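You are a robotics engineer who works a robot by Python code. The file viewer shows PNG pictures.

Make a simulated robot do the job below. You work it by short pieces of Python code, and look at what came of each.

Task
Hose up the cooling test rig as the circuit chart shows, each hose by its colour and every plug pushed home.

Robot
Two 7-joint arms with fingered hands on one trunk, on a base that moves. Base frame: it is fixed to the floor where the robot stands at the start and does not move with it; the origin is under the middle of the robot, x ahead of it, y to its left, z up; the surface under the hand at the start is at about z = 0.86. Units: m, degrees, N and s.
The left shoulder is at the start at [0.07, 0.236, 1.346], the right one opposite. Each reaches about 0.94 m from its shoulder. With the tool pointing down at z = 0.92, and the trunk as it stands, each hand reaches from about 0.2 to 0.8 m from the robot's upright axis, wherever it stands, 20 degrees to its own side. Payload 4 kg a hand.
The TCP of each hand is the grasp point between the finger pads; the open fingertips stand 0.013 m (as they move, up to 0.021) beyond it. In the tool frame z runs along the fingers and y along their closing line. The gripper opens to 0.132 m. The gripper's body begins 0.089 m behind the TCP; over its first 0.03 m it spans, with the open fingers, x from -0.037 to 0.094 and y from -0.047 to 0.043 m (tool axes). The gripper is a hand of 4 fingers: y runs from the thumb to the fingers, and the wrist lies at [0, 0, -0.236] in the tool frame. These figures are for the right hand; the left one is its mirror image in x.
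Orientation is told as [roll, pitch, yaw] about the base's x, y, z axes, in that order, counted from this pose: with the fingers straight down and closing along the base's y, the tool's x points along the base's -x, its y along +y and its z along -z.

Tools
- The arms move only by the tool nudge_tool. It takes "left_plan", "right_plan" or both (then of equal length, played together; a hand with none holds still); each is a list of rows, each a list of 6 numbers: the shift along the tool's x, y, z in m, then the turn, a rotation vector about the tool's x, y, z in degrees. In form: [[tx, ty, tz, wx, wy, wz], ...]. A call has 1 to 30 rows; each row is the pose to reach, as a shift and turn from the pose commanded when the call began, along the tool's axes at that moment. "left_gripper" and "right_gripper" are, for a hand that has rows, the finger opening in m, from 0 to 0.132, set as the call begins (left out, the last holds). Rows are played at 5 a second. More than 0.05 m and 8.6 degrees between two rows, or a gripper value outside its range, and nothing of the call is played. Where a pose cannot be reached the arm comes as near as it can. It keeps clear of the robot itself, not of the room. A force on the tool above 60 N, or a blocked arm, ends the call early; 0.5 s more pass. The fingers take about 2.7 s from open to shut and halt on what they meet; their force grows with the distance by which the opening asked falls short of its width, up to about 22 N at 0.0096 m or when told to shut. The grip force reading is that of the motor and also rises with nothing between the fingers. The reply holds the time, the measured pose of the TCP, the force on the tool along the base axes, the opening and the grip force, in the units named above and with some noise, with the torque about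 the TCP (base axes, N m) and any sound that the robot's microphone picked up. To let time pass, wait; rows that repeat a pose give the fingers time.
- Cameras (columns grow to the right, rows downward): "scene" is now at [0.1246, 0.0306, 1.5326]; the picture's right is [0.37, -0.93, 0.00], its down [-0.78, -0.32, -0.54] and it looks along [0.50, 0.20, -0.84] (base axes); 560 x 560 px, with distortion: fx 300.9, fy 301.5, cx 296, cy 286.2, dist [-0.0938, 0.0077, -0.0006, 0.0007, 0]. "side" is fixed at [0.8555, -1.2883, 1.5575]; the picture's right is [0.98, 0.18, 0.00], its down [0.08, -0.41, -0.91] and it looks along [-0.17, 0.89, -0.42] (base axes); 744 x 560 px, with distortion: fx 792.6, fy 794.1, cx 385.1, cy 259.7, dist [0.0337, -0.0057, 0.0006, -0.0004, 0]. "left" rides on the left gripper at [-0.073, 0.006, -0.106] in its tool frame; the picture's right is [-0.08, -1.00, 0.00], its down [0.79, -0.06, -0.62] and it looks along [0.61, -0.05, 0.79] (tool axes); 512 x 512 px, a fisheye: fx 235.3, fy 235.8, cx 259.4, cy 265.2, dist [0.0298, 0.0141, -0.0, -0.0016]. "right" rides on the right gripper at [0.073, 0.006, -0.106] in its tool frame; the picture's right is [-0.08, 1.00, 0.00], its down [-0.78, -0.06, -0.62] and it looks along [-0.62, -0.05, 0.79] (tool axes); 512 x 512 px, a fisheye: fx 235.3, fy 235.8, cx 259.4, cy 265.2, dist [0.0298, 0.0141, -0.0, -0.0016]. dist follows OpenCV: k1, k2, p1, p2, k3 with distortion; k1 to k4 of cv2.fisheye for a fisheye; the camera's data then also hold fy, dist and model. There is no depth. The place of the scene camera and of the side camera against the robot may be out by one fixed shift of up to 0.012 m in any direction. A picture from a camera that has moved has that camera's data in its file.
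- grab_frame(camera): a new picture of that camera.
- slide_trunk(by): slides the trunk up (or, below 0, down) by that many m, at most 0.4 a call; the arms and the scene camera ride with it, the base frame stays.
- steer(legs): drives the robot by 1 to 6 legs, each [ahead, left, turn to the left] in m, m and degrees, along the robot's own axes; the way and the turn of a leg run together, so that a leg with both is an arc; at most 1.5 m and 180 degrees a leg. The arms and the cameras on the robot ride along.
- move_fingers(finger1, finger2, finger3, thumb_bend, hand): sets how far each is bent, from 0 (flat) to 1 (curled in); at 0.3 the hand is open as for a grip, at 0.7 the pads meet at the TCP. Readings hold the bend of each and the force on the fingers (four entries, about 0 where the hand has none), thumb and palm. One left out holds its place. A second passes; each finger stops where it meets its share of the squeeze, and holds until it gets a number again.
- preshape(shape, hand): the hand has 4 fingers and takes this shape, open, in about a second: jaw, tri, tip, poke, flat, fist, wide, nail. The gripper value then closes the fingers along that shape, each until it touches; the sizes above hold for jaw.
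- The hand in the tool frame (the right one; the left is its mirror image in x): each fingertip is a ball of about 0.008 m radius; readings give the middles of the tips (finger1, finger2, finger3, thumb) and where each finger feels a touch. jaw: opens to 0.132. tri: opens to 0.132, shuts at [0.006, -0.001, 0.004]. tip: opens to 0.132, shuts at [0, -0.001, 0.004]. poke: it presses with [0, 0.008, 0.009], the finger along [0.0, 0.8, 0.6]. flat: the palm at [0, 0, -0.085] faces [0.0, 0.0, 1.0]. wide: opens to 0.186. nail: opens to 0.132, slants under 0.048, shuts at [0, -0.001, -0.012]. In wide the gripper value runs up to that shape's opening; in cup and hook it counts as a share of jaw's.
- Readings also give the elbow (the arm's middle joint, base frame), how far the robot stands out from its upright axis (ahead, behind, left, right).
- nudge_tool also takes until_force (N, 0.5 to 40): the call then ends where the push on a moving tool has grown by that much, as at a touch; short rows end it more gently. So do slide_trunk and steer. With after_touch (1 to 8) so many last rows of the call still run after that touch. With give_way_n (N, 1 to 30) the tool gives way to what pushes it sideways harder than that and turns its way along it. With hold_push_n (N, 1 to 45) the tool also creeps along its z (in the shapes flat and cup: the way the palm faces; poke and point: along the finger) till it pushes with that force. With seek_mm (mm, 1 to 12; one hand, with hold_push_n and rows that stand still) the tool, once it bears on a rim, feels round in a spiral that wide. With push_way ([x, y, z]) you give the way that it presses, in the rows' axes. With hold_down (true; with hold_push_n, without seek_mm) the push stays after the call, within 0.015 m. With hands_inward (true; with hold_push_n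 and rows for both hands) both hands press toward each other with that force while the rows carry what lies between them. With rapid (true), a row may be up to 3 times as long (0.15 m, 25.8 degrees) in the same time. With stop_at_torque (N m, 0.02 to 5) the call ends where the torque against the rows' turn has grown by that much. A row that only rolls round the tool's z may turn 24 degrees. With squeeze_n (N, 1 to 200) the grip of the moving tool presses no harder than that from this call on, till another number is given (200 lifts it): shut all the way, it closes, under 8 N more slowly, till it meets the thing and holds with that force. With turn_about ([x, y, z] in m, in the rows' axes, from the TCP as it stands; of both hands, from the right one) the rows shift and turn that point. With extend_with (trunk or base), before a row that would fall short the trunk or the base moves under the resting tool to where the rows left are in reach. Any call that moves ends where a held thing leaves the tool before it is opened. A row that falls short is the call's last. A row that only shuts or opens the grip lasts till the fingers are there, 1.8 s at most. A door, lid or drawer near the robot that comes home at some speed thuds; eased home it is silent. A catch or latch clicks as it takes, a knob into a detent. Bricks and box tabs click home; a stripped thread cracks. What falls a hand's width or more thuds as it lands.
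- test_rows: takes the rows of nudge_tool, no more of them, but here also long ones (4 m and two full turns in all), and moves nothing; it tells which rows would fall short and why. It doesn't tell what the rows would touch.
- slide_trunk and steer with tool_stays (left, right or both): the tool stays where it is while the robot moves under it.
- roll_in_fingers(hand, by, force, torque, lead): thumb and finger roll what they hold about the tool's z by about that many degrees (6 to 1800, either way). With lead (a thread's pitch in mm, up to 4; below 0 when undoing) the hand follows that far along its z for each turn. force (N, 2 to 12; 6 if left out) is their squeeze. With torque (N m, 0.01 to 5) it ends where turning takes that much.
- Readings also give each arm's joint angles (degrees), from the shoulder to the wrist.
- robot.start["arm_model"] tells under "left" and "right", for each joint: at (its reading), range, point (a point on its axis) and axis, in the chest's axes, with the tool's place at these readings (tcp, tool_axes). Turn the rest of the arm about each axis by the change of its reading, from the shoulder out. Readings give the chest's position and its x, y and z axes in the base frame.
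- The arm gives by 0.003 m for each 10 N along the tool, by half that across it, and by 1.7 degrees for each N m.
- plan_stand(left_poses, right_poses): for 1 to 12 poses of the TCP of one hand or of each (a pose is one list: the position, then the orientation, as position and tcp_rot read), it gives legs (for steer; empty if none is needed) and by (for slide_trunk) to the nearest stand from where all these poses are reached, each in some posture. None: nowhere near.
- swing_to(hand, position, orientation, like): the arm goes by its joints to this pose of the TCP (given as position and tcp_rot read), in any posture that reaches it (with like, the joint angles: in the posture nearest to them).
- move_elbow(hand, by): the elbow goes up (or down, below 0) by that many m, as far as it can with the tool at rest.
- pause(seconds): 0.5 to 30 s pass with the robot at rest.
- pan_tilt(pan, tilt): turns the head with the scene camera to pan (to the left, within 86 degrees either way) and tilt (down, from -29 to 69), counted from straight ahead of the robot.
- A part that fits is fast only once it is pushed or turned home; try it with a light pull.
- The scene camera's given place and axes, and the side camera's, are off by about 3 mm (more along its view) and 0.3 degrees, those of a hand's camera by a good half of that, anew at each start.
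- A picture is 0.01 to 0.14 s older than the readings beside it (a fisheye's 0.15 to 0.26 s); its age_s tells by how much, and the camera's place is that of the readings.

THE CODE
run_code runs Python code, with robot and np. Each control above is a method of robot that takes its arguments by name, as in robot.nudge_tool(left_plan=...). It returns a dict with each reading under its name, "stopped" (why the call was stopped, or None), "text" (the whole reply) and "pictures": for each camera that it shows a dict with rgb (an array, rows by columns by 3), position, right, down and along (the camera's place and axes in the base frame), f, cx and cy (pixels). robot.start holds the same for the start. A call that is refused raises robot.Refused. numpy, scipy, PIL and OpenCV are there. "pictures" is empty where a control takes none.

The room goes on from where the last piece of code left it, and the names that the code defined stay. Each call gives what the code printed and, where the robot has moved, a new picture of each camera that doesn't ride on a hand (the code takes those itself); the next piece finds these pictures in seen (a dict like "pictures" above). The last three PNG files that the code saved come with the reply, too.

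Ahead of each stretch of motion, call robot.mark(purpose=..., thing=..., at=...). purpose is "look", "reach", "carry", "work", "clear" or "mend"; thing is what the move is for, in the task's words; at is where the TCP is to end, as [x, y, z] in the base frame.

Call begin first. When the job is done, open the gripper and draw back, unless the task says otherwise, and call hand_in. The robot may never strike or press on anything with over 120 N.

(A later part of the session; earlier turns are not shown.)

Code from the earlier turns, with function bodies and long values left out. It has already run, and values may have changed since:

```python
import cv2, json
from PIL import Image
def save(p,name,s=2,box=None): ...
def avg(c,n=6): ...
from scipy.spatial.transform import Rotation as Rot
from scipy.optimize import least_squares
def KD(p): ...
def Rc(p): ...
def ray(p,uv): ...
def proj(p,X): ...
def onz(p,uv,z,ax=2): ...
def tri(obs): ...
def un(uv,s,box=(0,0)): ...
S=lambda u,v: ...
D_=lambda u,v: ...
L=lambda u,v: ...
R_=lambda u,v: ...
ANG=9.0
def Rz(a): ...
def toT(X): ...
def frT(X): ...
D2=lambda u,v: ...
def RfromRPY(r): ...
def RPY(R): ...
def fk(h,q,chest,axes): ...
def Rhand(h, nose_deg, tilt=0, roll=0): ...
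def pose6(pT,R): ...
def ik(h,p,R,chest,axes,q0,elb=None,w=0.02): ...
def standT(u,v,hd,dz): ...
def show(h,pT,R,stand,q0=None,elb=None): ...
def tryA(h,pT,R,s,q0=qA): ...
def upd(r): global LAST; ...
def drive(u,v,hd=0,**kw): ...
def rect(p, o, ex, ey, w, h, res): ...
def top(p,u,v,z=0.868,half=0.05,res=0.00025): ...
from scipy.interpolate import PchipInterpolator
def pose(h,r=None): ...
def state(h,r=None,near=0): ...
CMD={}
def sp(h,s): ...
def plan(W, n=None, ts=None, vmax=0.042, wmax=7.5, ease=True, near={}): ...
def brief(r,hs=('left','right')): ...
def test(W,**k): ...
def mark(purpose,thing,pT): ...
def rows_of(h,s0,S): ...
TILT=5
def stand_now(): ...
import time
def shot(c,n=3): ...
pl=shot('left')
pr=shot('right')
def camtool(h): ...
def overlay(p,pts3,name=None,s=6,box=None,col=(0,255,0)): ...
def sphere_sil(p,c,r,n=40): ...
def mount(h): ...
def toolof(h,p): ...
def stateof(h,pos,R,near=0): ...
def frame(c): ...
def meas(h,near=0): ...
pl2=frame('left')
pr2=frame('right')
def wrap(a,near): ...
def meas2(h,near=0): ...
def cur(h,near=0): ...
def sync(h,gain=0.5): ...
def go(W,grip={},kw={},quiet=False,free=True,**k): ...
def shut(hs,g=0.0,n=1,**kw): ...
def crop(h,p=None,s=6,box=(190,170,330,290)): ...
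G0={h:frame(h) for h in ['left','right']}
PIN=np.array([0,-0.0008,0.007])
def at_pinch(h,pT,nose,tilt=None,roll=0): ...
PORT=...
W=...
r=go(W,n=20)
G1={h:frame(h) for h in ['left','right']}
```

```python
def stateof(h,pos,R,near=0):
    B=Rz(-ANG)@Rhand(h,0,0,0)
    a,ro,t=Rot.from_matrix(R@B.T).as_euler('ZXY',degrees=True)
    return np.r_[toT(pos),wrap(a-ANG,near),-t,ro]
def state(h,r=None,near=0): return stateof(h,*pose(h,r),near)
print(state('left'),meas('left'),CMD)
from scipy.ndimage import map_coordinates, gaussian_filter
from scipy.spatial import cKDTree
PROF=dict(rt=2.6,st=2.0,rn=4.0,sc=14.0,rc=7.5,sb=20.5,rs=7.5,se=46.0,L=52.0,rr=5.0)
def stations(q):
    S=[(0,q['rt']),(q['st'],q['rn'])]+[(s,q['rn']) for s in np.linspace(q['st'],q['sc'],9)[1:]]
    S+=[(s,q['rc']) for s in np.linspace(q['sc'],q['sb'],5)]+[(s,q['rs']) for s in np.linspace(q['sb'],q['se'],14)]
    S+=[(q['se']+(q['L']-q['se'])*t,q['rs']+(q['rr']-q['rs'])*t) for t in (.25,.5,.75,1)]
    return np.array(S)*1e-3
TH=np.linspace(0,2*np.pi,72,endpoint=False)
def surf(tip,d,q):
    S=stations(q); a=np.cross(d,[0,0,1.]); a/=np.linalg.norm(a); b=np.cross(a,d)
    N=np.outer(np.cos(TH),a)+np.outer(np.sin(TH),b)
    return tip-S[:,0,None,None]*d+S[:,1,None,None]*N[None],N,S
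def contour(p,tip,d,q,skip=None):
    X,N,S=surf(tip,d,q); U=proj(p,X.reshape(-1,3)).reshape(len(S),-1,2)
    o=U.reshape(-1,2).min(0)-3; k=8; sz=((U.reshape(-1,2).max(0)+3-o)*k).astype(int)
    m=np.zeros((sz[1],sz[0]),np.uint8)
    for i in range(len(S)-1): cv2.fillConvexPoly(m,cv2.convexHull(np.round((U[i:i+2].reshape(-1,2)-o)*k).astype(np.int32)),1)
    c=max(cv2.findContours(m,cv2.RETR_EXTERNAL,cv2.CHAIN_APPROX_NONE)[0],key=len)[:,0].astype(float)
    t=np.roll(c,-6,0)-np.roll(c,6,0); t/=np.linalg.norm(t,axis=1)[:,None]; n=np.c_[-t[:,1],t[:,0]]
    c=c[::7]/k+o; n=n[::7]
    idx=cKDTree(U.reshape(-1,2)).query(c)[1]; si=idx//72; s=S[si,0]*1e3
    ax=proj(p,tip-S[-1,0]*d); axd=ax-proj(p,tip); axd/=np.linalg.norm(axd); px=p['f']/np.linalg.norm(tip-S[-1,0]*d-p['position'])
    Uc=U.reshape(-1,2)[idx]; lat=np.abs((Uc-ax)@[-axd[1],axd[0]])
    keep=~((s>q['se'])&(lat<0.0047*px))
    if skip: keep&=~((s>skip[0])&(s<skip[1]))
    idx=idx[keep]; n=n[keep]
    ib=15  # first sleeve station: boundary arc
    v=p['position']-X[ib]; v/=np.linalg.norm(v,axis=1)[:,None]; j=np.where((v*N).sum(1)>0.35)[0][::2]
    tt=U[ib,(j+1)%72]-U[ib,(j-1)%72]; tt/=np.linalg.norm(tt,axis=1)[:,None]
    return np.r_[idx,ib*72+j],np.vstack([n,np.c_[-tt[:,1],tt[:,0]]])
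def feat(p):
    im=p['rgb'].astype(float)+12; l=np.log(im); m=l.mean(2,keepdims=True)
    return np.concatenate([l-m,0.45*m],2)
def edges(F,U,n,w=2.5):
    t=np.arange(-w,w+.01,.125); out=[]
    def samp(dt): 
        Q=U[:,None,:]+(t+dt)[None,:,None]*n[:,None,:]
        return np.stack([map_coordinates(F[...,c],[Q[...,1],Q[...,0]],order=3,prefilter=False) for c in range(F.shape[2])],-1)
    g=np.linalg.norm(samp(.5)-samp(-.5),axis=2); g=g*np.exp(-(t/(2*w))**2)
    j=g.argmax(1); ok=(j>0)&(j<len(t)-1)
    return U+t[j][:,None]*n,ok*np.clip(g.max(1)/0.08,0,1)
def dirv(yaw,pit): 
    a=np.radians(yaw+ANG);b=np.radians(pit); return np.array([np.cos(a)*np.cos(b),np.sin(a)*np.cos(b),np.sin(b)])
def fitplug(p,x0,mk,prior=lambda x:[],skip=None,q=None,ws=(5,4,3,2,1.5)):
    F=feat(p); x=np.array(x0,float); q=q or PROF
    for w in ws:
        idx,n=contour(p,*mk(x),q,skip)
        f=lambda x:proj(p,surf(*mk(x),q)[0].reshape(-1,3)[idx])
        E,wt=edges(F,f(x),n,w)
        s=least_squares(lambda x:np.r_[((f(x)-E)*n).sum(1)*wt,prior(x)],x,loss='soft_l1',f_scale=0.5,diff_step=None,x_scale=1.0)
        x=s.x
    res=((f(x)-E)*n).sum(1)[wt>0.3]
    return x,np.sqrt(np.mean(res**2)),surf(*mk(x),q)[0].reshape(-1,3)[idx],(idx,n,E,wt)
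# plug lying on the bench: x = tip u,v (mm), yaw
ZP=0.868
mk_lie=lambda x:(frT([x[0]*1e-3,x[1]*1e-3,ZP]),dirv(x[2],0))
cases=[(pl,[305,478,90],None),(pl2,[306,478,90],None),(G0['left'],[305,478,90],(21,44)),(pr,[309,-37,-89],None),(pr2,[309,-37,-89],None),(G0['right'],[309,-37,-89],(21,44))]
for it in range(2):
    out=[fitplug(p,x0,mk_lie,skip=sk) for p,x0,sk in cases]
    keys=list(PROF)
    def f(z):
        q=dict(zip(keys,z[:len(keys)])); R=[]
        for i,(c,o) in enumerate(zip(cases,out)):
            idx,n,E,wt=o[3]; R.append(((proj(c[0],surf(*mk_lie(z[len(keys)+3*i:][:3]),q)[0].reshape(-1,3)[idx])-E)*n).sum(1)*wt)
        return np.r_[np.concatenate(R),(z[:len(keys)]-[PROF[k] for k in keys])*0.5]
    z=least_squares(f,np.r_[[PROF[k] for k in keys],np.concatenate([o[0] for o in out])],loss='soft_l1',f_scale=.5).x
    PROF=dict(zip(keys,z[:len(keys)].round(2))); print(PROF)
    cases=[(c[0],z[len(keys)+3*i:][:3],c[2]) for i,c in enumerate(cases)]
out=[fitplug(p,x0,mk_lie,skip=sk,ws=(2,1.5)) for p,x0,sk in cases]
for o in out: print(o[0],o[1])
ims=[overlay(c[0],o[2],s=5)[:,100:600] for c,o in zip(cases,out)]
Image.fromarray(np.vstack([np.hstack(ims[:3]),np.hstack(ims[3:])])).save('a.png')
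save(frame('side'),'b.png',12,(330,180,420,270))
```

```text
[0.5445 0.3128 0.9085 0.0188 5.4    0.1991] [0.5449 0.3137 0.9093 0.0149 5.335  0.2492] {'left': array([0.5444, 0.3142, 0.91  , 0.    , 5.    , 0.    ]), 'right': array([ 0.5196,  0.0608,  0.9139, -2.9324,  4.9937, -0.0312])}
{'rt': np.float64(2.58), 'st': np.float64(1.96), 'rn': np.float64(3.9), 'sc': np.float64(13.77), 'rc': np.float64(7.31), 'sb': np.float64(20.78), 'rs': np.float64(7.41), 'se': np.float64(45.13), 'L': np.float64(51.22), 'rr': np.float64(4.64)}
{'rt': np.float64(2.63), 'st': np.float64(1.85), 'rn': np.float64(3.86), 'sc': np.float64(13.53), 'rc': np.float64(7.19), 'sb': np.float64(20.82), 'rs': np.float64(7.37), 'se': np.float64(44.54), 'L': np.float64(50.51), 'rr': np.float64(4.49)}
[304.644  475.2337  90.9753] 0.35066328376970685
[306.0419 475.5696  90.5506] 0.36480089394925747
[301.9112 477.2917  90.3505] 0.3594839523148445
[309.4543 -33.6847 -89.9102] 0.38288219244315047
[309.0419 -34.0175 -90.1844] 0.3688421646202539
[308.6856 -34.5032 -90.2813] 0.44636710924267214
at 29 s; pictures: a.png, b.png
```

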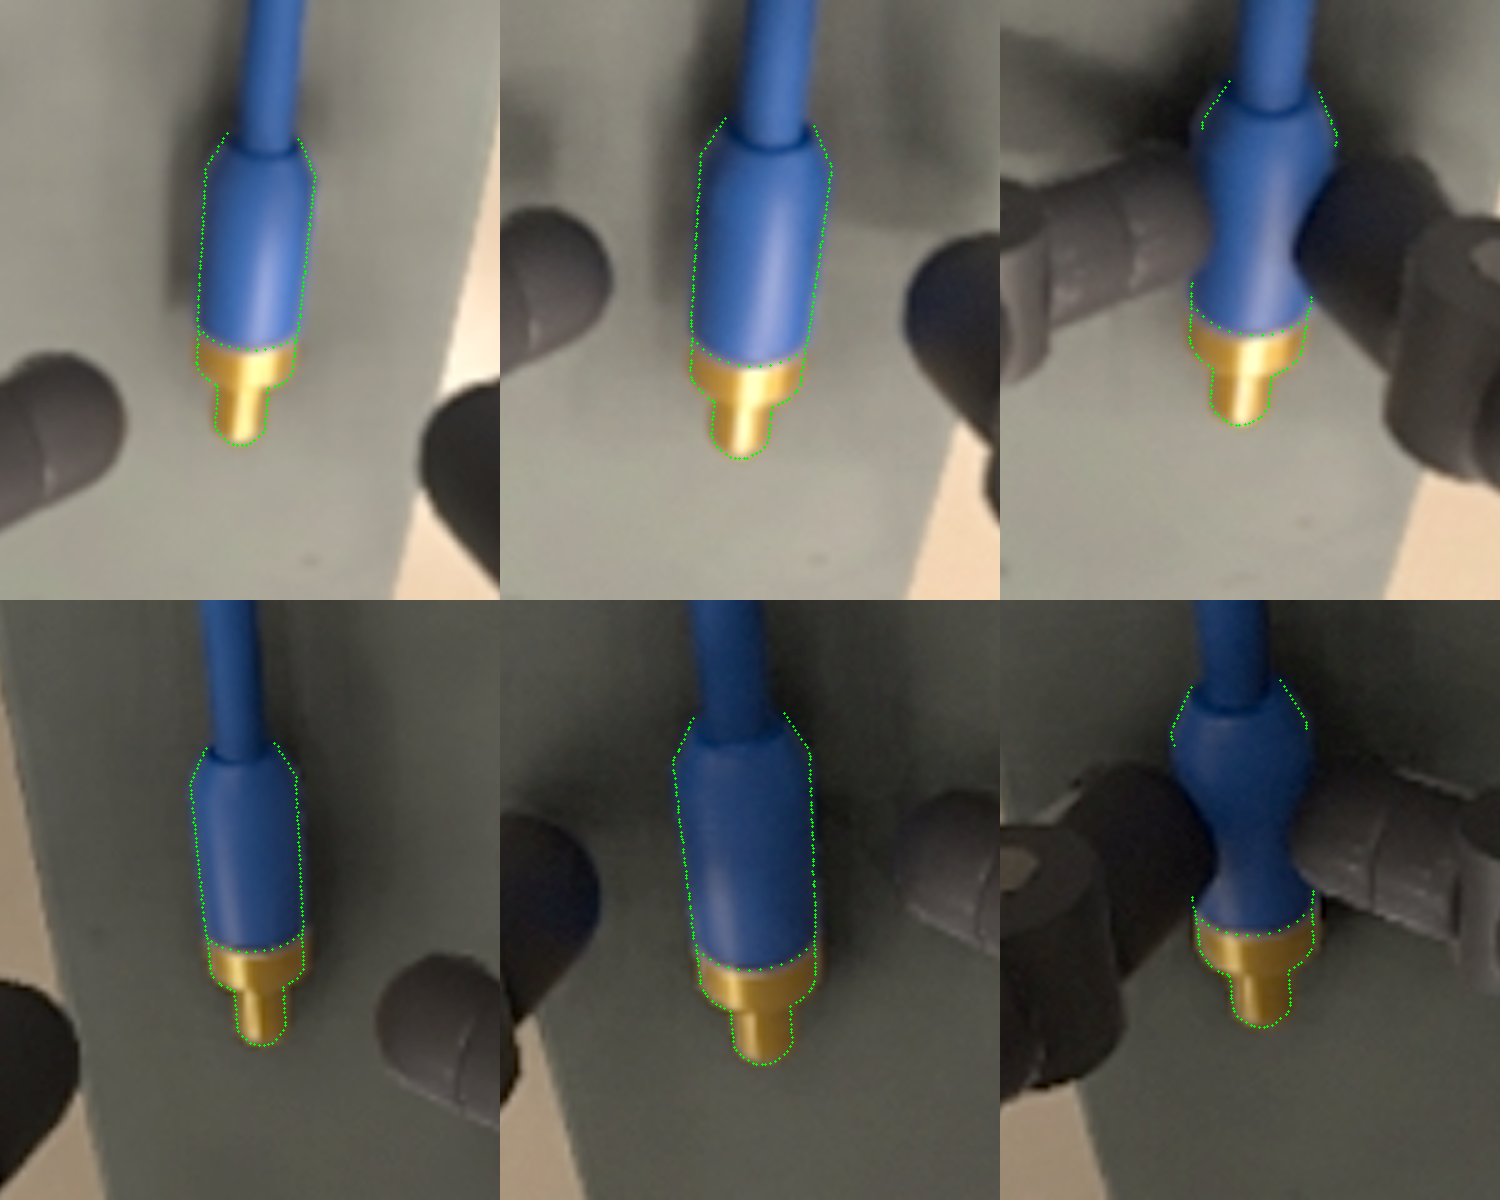

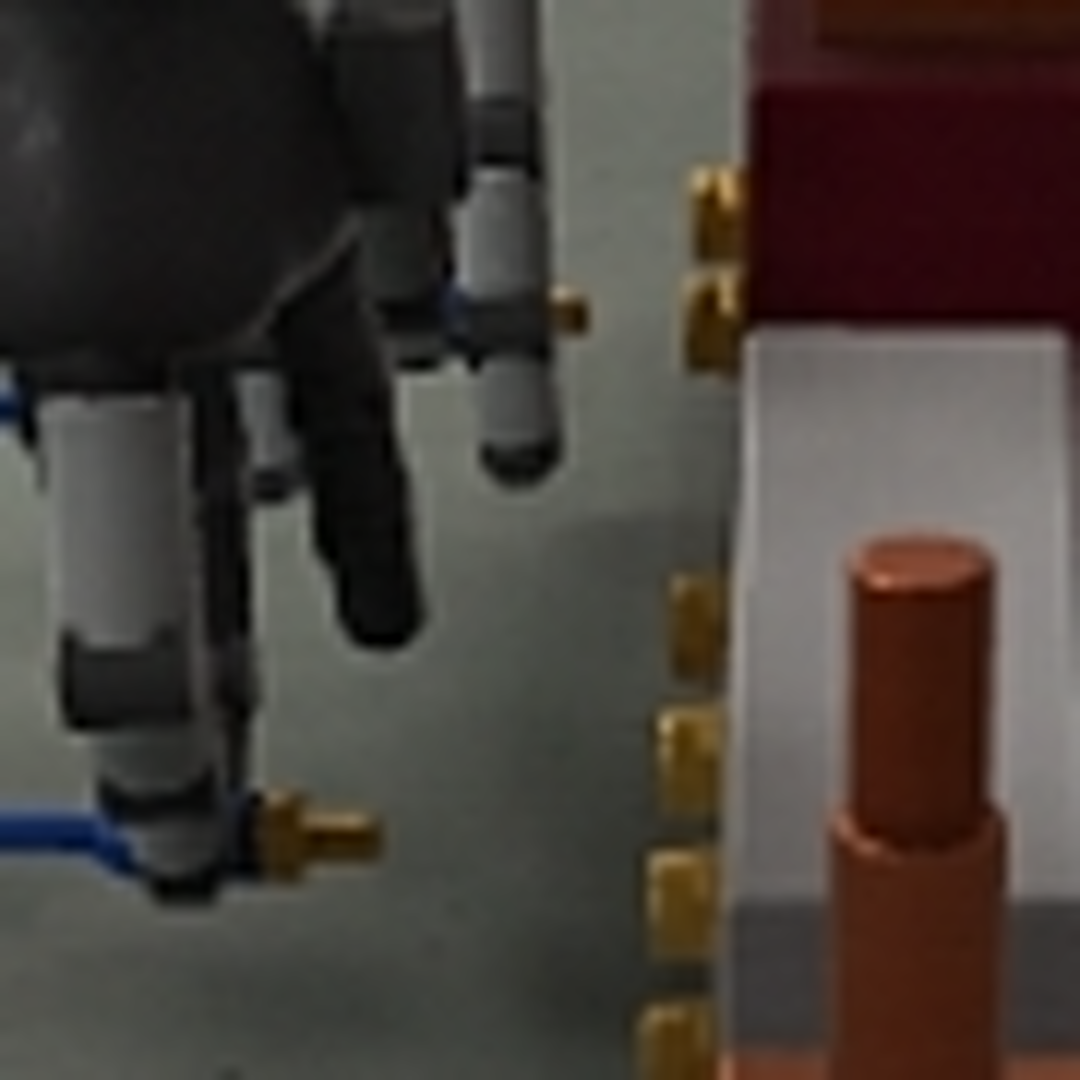

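```python
PINH={}
for h,c,o in [('left',cases[2],out[2]),('right',cases[5],out[5])]:
    pos,R=toolof(h,c[0]); tip,d=mk_lie(o[0]); tip=R.T@(tip-pos); d=R.T@d
    s=tip[0]/d[0]; PINH[h]=tip-s*d; print(h,'s',s,'pin',PINH[h],'d',d)
def held(h,p=None,s0=33,pit0=0,show=None):
    p=p or frame(h); pos,R=toolof(h,p); st=stateof(h,pos,R)
    def mk(x):
        d=dirv(x[1],x[2]); return pos+R@(PINH[h]+[0,x[3]*1e-3,x[4]*1e-3])+d*x[0]*1e-3,d
    x,rms,pts,_=fitplug(p,[s0,st[3],pit0,0,0],mk,prior=lambda x:[x[3]*0.5,x[4]*3,(x[2]-pit0)*0.05],skip=(21,44))
    tip,d=mk(x)
    o=dict(p=p,x=x,tip=toT(tip),d=toT(d),tipH=R.T@(tip-pos),dH=R.T@d,st=st,pts=pts)
    print(h,'s,yaw,pitch,dy,dz',x.round(2),'rms',round(rms,2),'tipT',toT(tip),'hand',st.round(4))
    return o
def hole(p,guess,r=0.0035):
    uv=proj(p,frT(guess)); g=p['rgb'].astype(float).mean(2); D=np.linalg.norm(frT(guess)-p['position']); rp=r/D*p['f']
    gs=gaussian_filter(g,rp*0.45)-0.6*gaussian_filter(g,rp*1.6); w=int(0.005/D*p['f'])+1; c=uv.round().astype(int)
    sub=gs[c[1]-w:c[1]+w+1,c[0]-w:c[0]+w+1]; j=np.unravel_index(sub.argmin(),sub.shape); c=np.array([c[0]-w+j[1],c[1]-w+j[0]],float)
    Y,X=np.mgrid[:g.shape[0],:g.shape[1]]
    for i in range(3):
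        m=np.hypot(X-c[0],Y-c[1])<rp*1.25; v=g[m]; lo=np.percentile(v,10); hi=np.percentile(v,80)
        wt=np.clip(((lo+0.7*(hi-lo))-v)/(0.4*(hi-lo)),0,1); c=np.array([X[m]@wt,Y[m]@wt])/wt.sum()
    return c
def onplane(p,uv,ax,val):
    v=toT(ray(p,uv)); o=toT(p['position']); return o+v*(val-o[ax])/v[ax]
HL=held('left',G1['left']);HR=held('right',G1['right'])
OBS=[]
for h,ns in [('left',['Ti','M2']),('right',['M2','M3','U1','U2','L1'])]:
    for n in ns:
        uv=hole(G1[h],PORT[n]); OBS.append((h,G1[h],n,uv)); print(h,n,uv,'on z',onplane(G1[h],uv,2,0.901),'on u',onplane(G1[h],uv,0,0.601))
ims=[overlay(G1[h],np.vstack([o['pts']]+[frT(onplane(G1[h],ob[3],2,0.901)) for ob in OBS if ob[0]==h]),box=(190,190,330,330)) for h,o in [('left',HL),('right',HR)]]
Image.fromarray(np.hstack(ims)).save('a.png')
```

```text
left s 0.03259881695198409 pin [ 0.     -0.0012  0.0084] d [0.9966 0.0046 0.0825]
right s 0.03037891258341188 pin [ 0.     -0.0008  0.0095] d [-0.9959 -0.0161  0.0892]
left s,yaw,pitch,dy,dz [33.    0.63  3.25  0.46  0.13] rms 0.6 tipT [0.5787 0.3149 0.9026] hand [0.5449 0.3137 0.9093 0.0149 5.335  0.2492]
right s,yaw,pitch,dy,dz [30.66 -4.11 -1.27  0.37  0.36] rms 0.41 tipT [0.5513 0.058  0.9021] hand [ 0.5199  0.0607  0.9125 -2.8357  4.9789 -0.0375]
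left Ti [256.8813 297.0734] on z [0.595  0.3158 0.901 ] on u [0.601  0.3162 0.8962]
left M2 [ 32.5038 277.6762] on z [0.5967 0.1027 0.901 ] on u [0.601  0.0963 0.8976]
right M2 [326.3478 306.8342] on z [0.5936 0.1058 0.901 ] on u [0.601  0.1074 0.8958]
right M3 [252.9811 314.0667] on z [0.594 0.046 0.901] on u [0.601  0.0449 0.8961]
right U1 [ 89.3956 319.7068] on z [ 0.5947 -0.1282  0.901 ] on u [ 0.601  -0.1363  0.8965]
right U2 [ 60.9738 319.6766] on z [ 0.5957 -0.1794  0.901 ] on u [ 0.601  -0.1879  0.8973]
right L1 [ 14.6673 317.6953] on z [ 0.5956 -0.2974  0.901 ] on u [ 0.601  -0.3101  0.8972]
at 29 s; pictures: a.png
```

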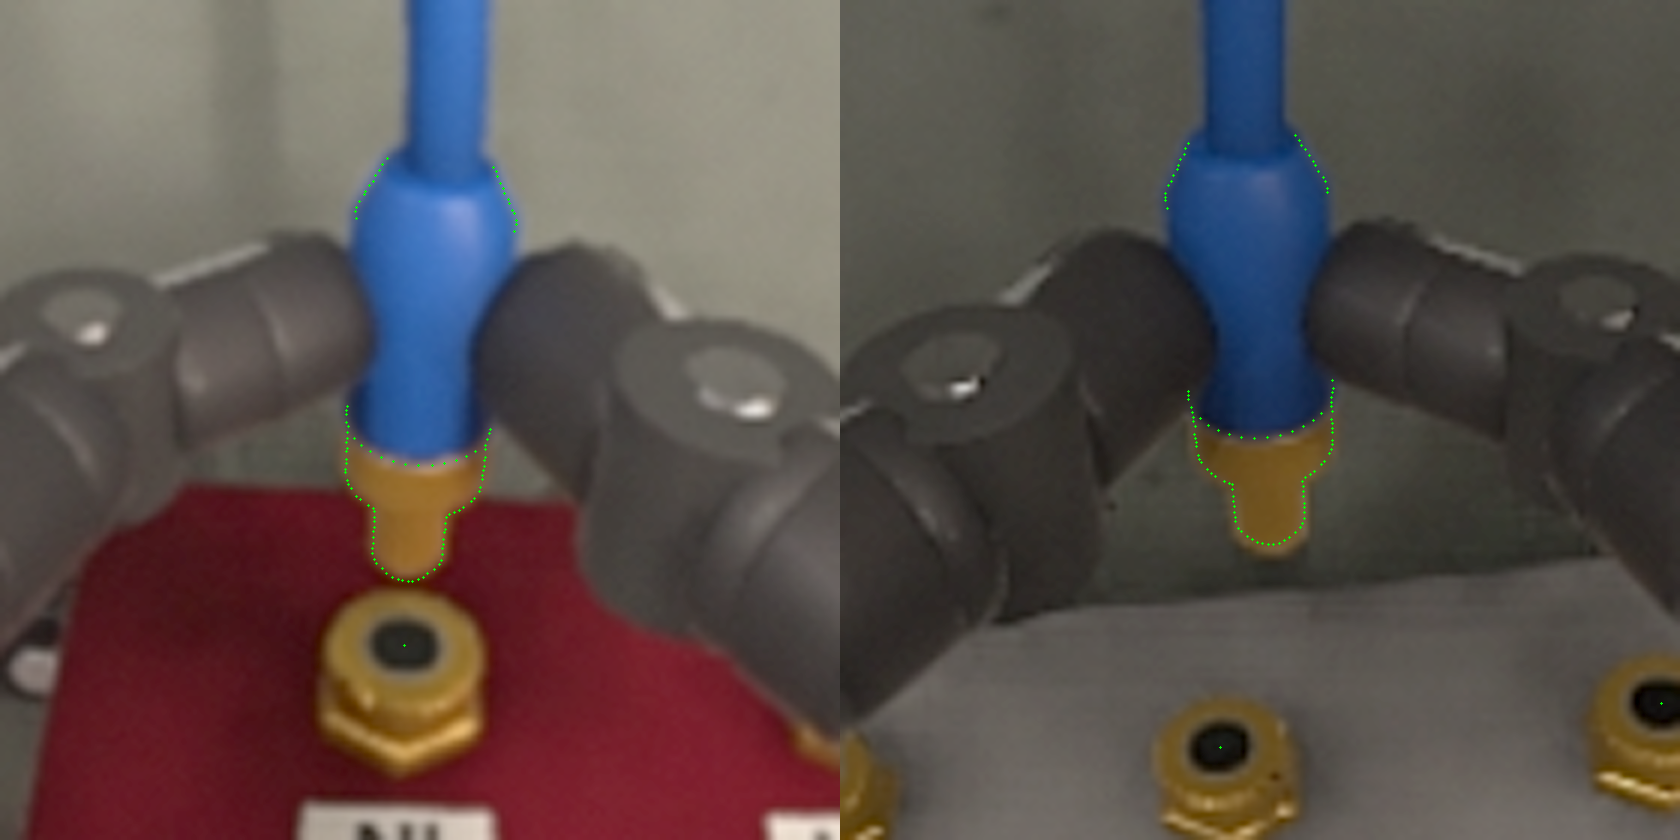

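```python
c=cur('left')
mark("work","blue hose plug into TRANSFORMER IN",c+[0.031,0.0009,-0.0024,0,0,0])
W={'left':[c+[0.011,0.0009,-0.0024,-0.2,0,0],c+[0.036,0.0009,-0.0024,-0.2,0,0]]}
r=go(W,n=9,ease=False,kw=dict(until_force=6),free=False)
time.sleep(0.3)
H2=held('left',pit0=1)
overlay(H2['p'],H2['pts'],'a.png',box=(190,190,330,330))
save(frame('side'),'b.png',12,(330,180,420,270))
```

```text
t 30.9 stopped: stopped in row 9 (left hand): the force on the tool changed by as much as was asked; the commanded pose now lies on the row's line, as far along as the tool got
  left T [ 0.5692  0.313   0.9054 -0.4918  4.7     0.0997] F [-2.3 -2.4 -0.3] w 0.0102 g 22.3 q [  80   13 -116   66  -57   -2   55] elb [0.372 0.495 1.363]
  >> ["left joints allow a turn about the tool's z of: [240.0, -310.0]", "stopped in row 9 (left hand): the force on the tool changed by as much as was asked; the commanded pose now lies on the row's line, as far along as the tool got"]
left s,yaw,pitch,dy,dz [32.73  1.71  2.09  0.24  0.08] rms 0.5 tipT [0.6035 0.3152 0.899 ] hand [ 0.5701  0.3133  0.9062 -0.4925  4.7507  0.2176]
at 31 s; pictures: scene, side, a.png, b.png
```

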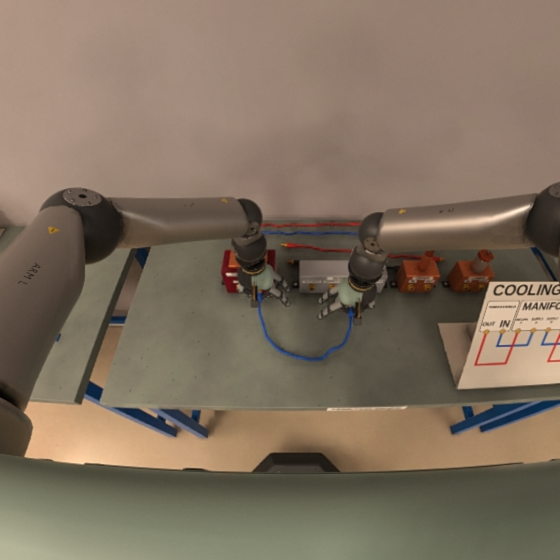

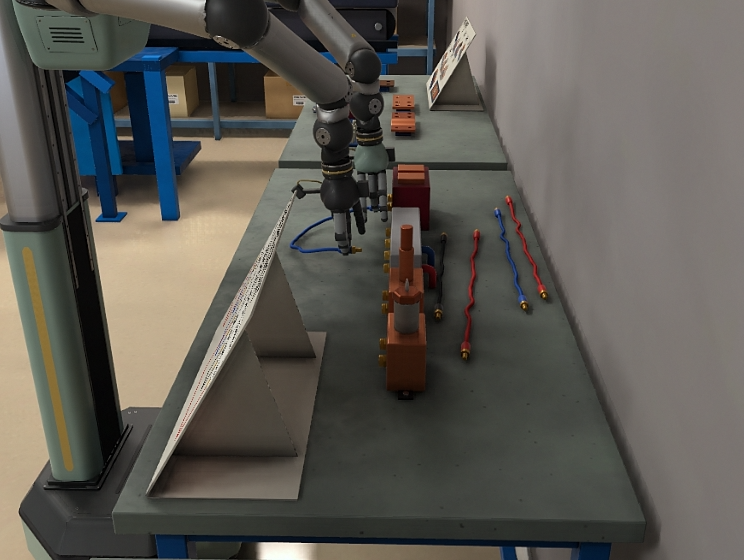

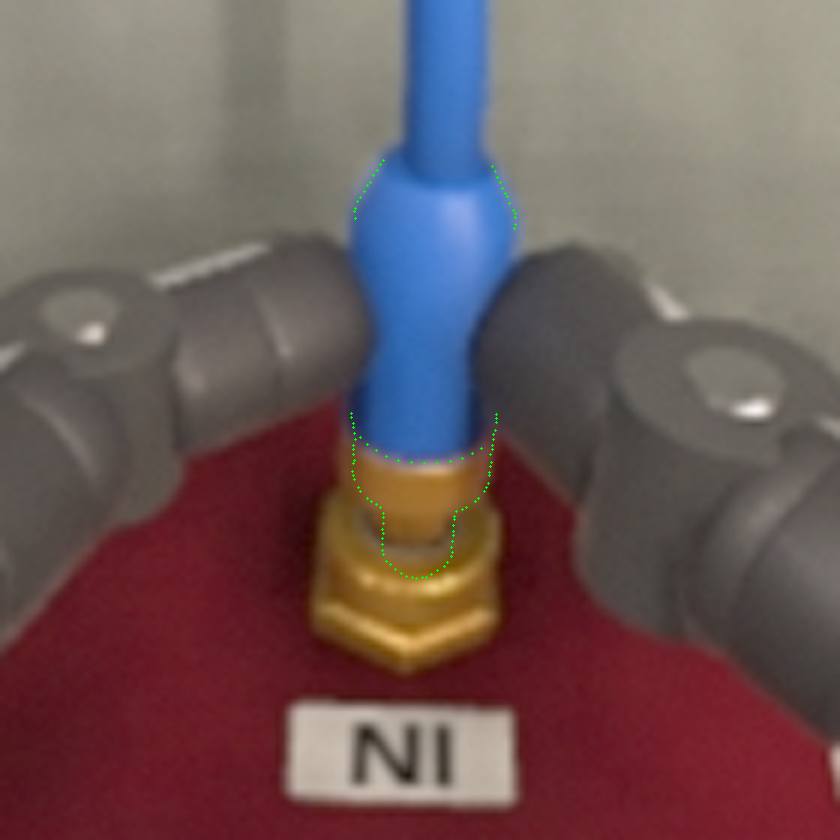

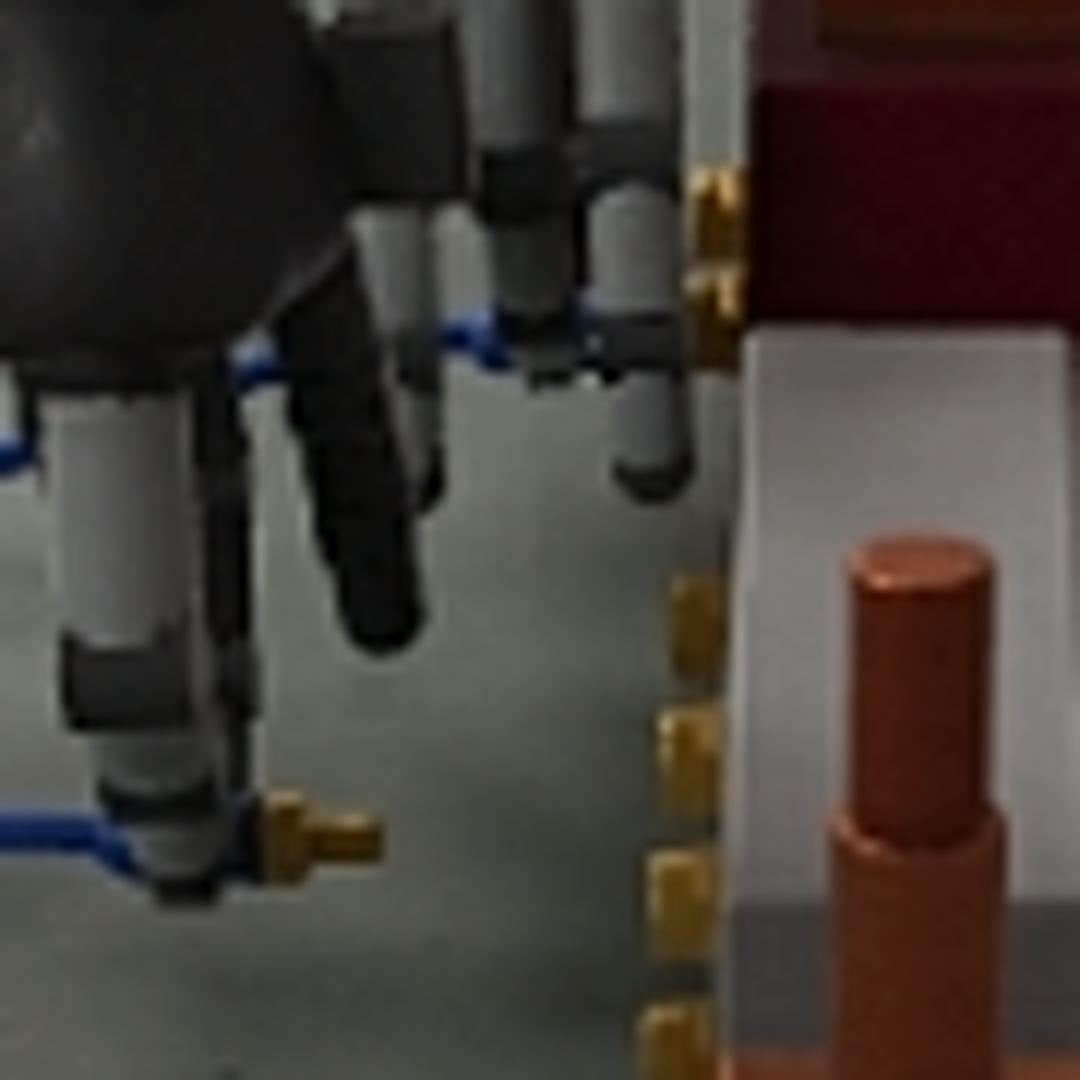

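```python
c=cur('left')
W={'left':[c+[0.002,-0.0005,0,0,0,0],c+[0.013,-0.0006,0,0,0,0]]}
r=go(W,n=7,ease=False,kw=dict(until_force=16),free=False)
print(r['left_finger forces'],r['left_moment'])
time.sleep(0.3)
H3=held('left',pit0=1)
overlay(H3['p'],H3['pts'],'a.png',box=(190,190,330,330))
save(frame('side'),'b.png',12,(330,180,420,270))
```

```text
t 33.4 stopped: stopped in row 7 (left hand): the force on the tool changed by as much as was asked; the commanded pose now lies on the row's line, as far along as the tool got heard: snap
  left T [ 0.5763  0.3139  0.9063 -0.5616  4.4002  0.4985] F [-5.7 -0.5  0.4] w 0.0106 g 22.1 q [  80   12 -116   63  -58    0   54] elb [0.373 0.489 1.359]
  >> ["left joints allow a turn about the tool's z of: [240.0, -300.0]", 'heard: snap', "stopped in row 7 (left hand): the force on the tool changed by as much as was asked; the commanded pose now lies on the row's line, as far along as the tool got"]
[0.0, 19.6, 0.1, 0.0, 20.4, 0.1] [0.0, 0.0, 0.04]
left s,yaw,pitch,dy,dz [32.83  1.69  9.65  0.25  0.03] rms 0.67 tipT [0.6084 0.3155 0.9044] hand [ 0.5754  0.3135  0.9073 -0.4507  4.3207  0.2472]
at 33 s; pictures: scene, side, a.png, b.png
```

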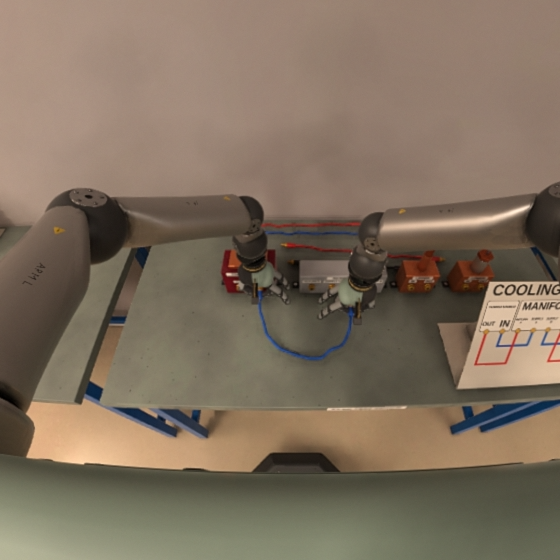

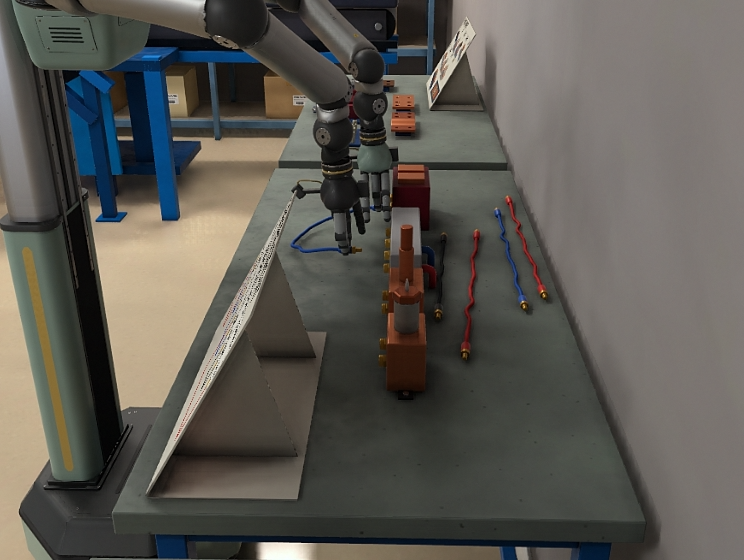

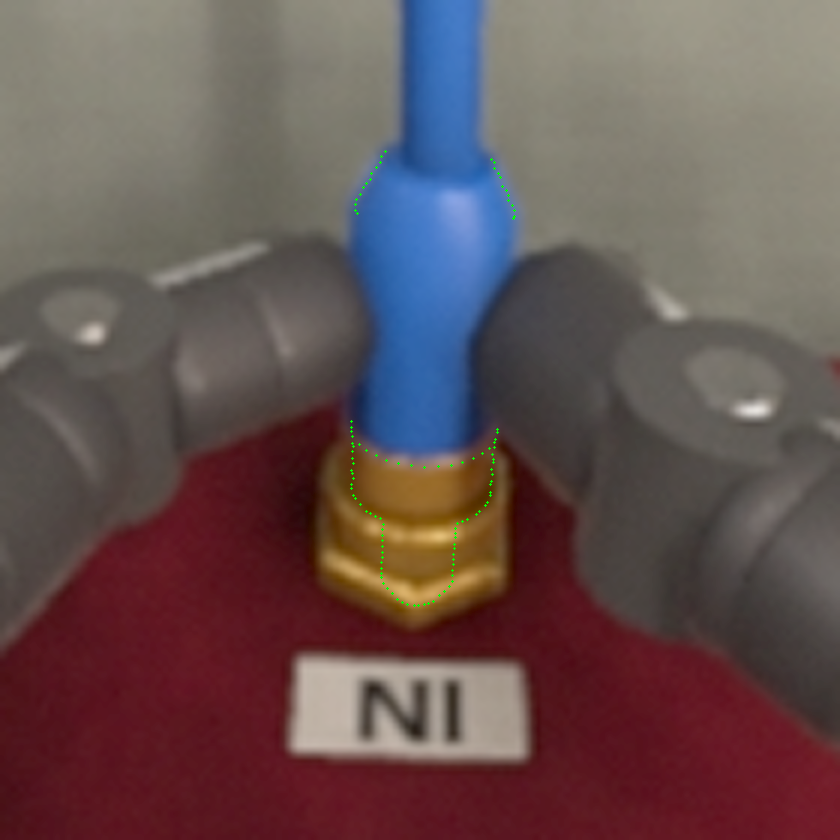

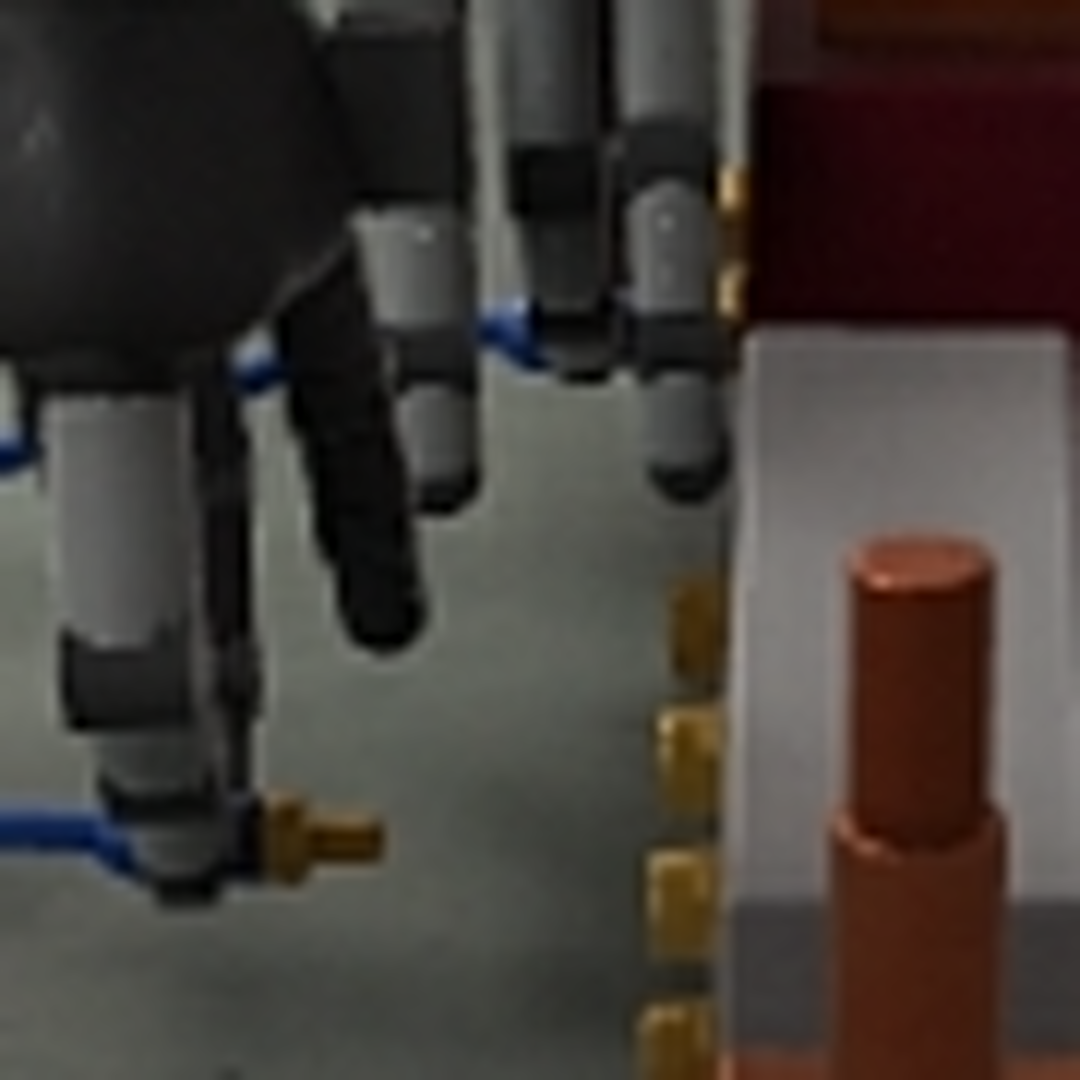

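```python
def rel(h,dT,n=2,hold=2,**kw):
    # plain shift in bench axes from the commanded pose
    _,R=toolof(h,frame(h)); d=R.T@frT(dT)
    rows=[[float(x) for x in np.r_[d*(i+1)/n,0,0,0]] for i in range(n)]; rows+= [rows[-1]]*hold
    r=upd(robot.nudge_tool(**{h+'_plan':rows},**kw))
    if h in CMD and not r['stopped']: CMD[h][:3]+=dT
    else: CMD.pop(h,None)
    brief(r,[h]); return r
mark("work","light pull on the blue plug in TRANSFORMER IN",meas('left'))
r=rel('left',[-0.003,0,0])
print(meas('left'))
time.sleep(0.3)
Image.fromarray(crop('left',box=(190,190,330,330))).save('a.png')
```

```text
t 34.2 stopped: None
  left T [ 0.576   0.3133  0.9063 -0.4089  5.1    -0.0996] F [3.5 1.1 0.4] w 0.0105 g 22.4 q [  80   13 -116   65  -57   -2   55] elb [0.371 0.49  1.359]
  >> ["left joints allow a turn about the tool's z of: [240.0, -300.0]"]
[ 0.5759  0.3144  0.9079 -0.3407  5.1785 -0.1693]
at 34 s; pictures: scene, side, a.png
```

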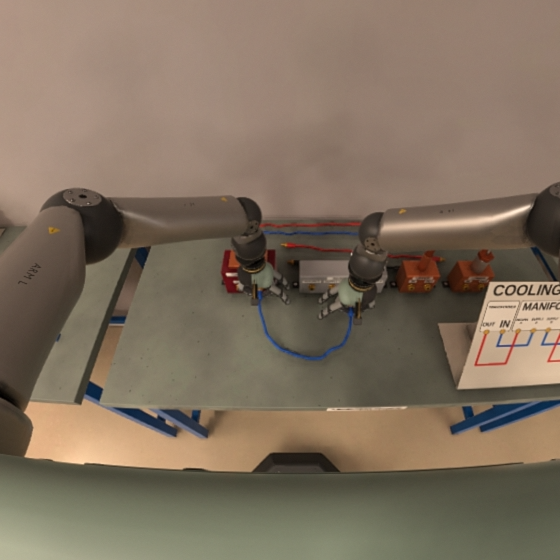

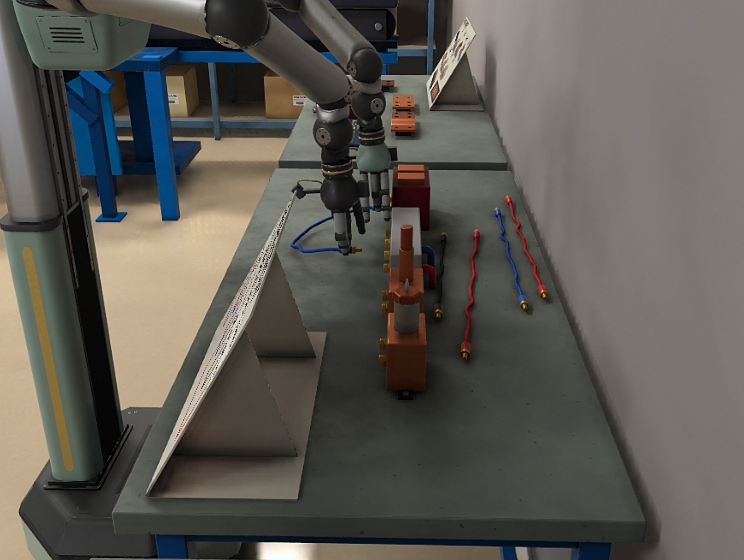

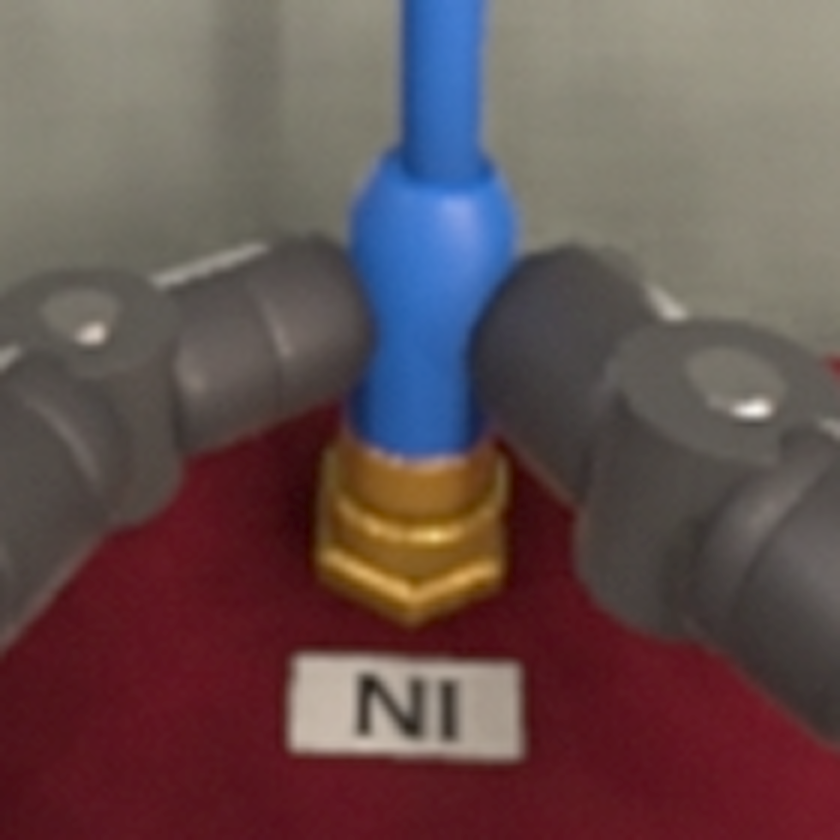

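```python
US,ZS=0.5962,0.8995
for k in PORT: PORT[k][0]=US; PORT[k][2]=ZS
def aim(h,H,port,gap,usepitch=False,yaw=0):
    st=H['st'].copy(); st[3]+=yaw-H['x'][1]; st[5]=0
    if usepitch: st[4]-=H['x'][2]
    R=Rhand(h,*st[3:]); st[:3]=np.array(port)-[gap,0,0]-toT(R@H['tipH']); return st
def hole3(p,n):
    uv=hole(p,PORT[n]); v=toT(ray(p,uv)); o=toT(p['position'])
    t=((US-o[0])*v[0]+(ZS-o[2])*v[2])/(v[0]**2+v[2]**2); return o+t*v
PORT['M2'][1]=hole3(G1['right'],'M2')[1]; print(PORT['M2'])
mark("clear","blue hose plug in TRANSFORMER IN",[0.55,0.39,1.03])
r=shut(['left'],0.032,1)
CMD.pop('left',None); c=cur('left'); cr=cur('right')
a=aim('right',HR,PORT['M2'],0.012); print(a)
mark("carry","blue hose plug to SUPPLY A",a)
W={'left':[c+[-0.006,0,0.04,0,0,0],[0.55,0.39,1.03,30,5,0]],'right':[cr+[0.004,0.004,0,0,0,0],a]}
r=go(W,n=9,ts=[0,0.4,1])
time.sleep(0.3)
def look(h,n,s0=31,pit0=1):
    H=held(h,s0=s0,pit0=pit0); X=hole3(H['p'],n); H['hole']=X; print('hole',X,'hole-tip (mm)',((X-H['tip'])*1e3).round(1))
    overlay(H['p'],np.vstack([H['pts'],frT(X)]),'a.png',box=(190,190,330,330))
    sd=frame('side'); uv=proj(sd,frT(X)).round().astype(int); save(sd,'b.png',14,(uv[0]-45,uv[1]-25,uv[0]+15,uv[1]+25))
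    return H
H=look('right','M2')
```

```text
[0.5962, np.float64(0.10630106234234604), 0.8995]
t 36.5 stopped: None
  left T [ 0.5736  0.3136  0.9073 -0.5087  5.     -0.0996] F [-0.4 -0.3 -0.7] w 0.0327 g 0.1 q [  80   13 -116   66  -57   -2   55] elb [0.374 0.496 1.363]
  >> ["left joints allow a turn about the tool's z of: [240.0, -300.0]"]
   left ff [0.1, 0.0, 0.1, 0.0, 0.1, 0.1] tips [0.0002, 0.0236, 0.005] [-0.0007, -0.0261, 0.0042] {}
[0.5527 0.1067 0.91   1.2722 4.9789 0.    ]
Traceback (most recent call last):
  File "code28", line 18, in <module>
    r=go(W,n=9,ts=[0,0.4,1])
  File "code20", line 19, in go
    r=upd(robot.nudge_tool(**a,**kw))
          ~~~~~~~~~~~~~~~~^^^^^^^^^^
Refused: row 7 steps farther than a row can; nothing moved
at 37 s; pictures: scene, side
```

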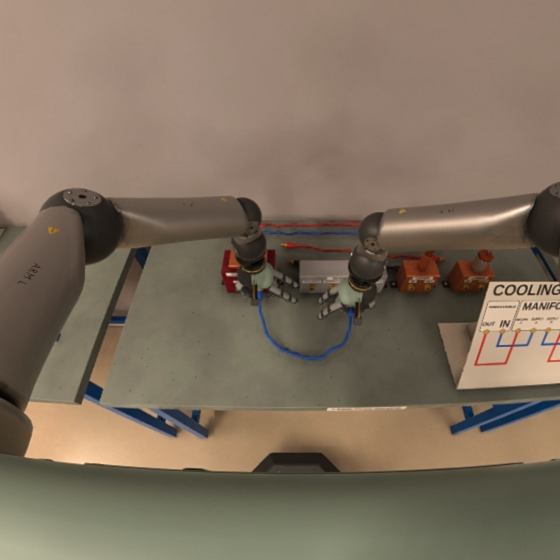

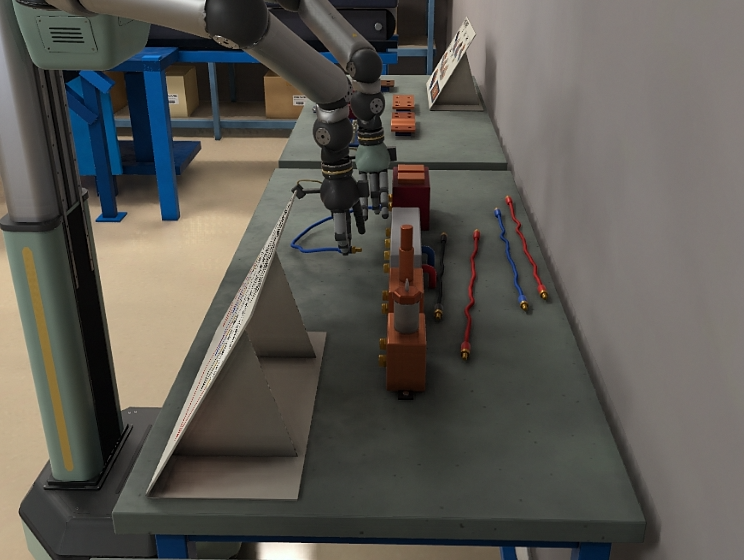

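```python
def plan(W,n=2,ts=None,vmax=0.042,wmax=7.5,ease=True,near={}):
    s0={h:cur(h,near.get(h,W[h][0][3])) for h in W}
    A={h:np.vstack([s0[h]]+[np.r_[w,np.zeros(6-len(w))] for w in W[h]]) for h in W}
    if ts is None:
        d=np.max([np.maximum(np.linalg.norm(np.diff(A[h][:,:3],axis=0),axis=1)/vmax,np.linalg.norm(np.diff(A[h][:,3:],axis=0),axis=1)/wmax) for h in W],0)+0.3
        ts=np.r_[0,np.cumsum(d)]/d.sum()
    F={h:PchipInterpolator(ts,A[h]) for h in W}
    for N in range(n,200):
        t=np.arange(0,N+1)/N
        if ease:
            a=0.2; t=np.where(t<a,t*t/(2*a),np.where(t>1-a,1-a-(1-t)**2/(2*a),t-a/2))/(1-a)
        S={h:F[h](np.clip(t,0,1)) for h in W}
        if all(np.linalg.norm(np.diff(S[h][:,:3],axis=0),axis=1).max()<=vmax*1.1 and np.linalg.norm(np.diff(S[h][:,3:],axis=0),axis=1).max()<=wmax*1.1 for h in W): break
    return s0,{h:S[h][1:] for h in W}
r=go(W,n=9,ts=[0,0.35,1])
time.sleep(0.3)
def look(h,n,s0=31,pit0=1):
    H=held(h,s0=s0,pit0=pit0); X=hole3(H['p'],n); H['hole']=X; print('hole',X,'hole-tip (mm)',((X-H['tip'])*1e3).round(1))
    overlay(H['p'],np.vstack([H['pts'],frT(X)]),'a.png',box=(190,190,330,330))
    sd=frame('side'); uv=proj(sd,frT(X)).round().astype(int); save(sd,'b.png',14,(uv[0]-45,uv[1]-25,uv[0]+15,uv[1]+25))
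    return H
H=look('right','M2')
```

```text
t 39.0 stopped: None
  left T [ 0.5525  0.3906  1.0277 29.9822  5.1    -0.1992] F [ 0.8 -0.1  0.5] w 0.0327 g 0.1 q [  90   29 -106   86  -73   -5   87] elb [0.356 0.589 1.424]
  right T [ 0.5517  0.1074  0.9079  1.2913  5.     -0.0996] F [-0.2  0.2  1.5] w 0.0098 g 21.6 q [  83   13 -121   72  -54   -2   60] elb [ 0.377 -0.083  1.377]
  >> ["left joints allow a turn about the tool's z of: [270.0, -90.0]", "right joints allow a turn about the tool's z of: [130.0, -250.0]"]
right s,yaw,pitch,dy,dz [30.56  0.16 -0.51  0.35  0.3 ] rms 0.43 tipT [0.5833 0.1069 0.8989] hand [ 0.5519  0.1072  0.9089  1.2457  4.9057 -0.1594]
hole [0.5964 0.1043 0.8997] hole-tip (mm) [13.  -2.6  0.8]
at 39 s; pictures: scene, side, a.png, b.png
```

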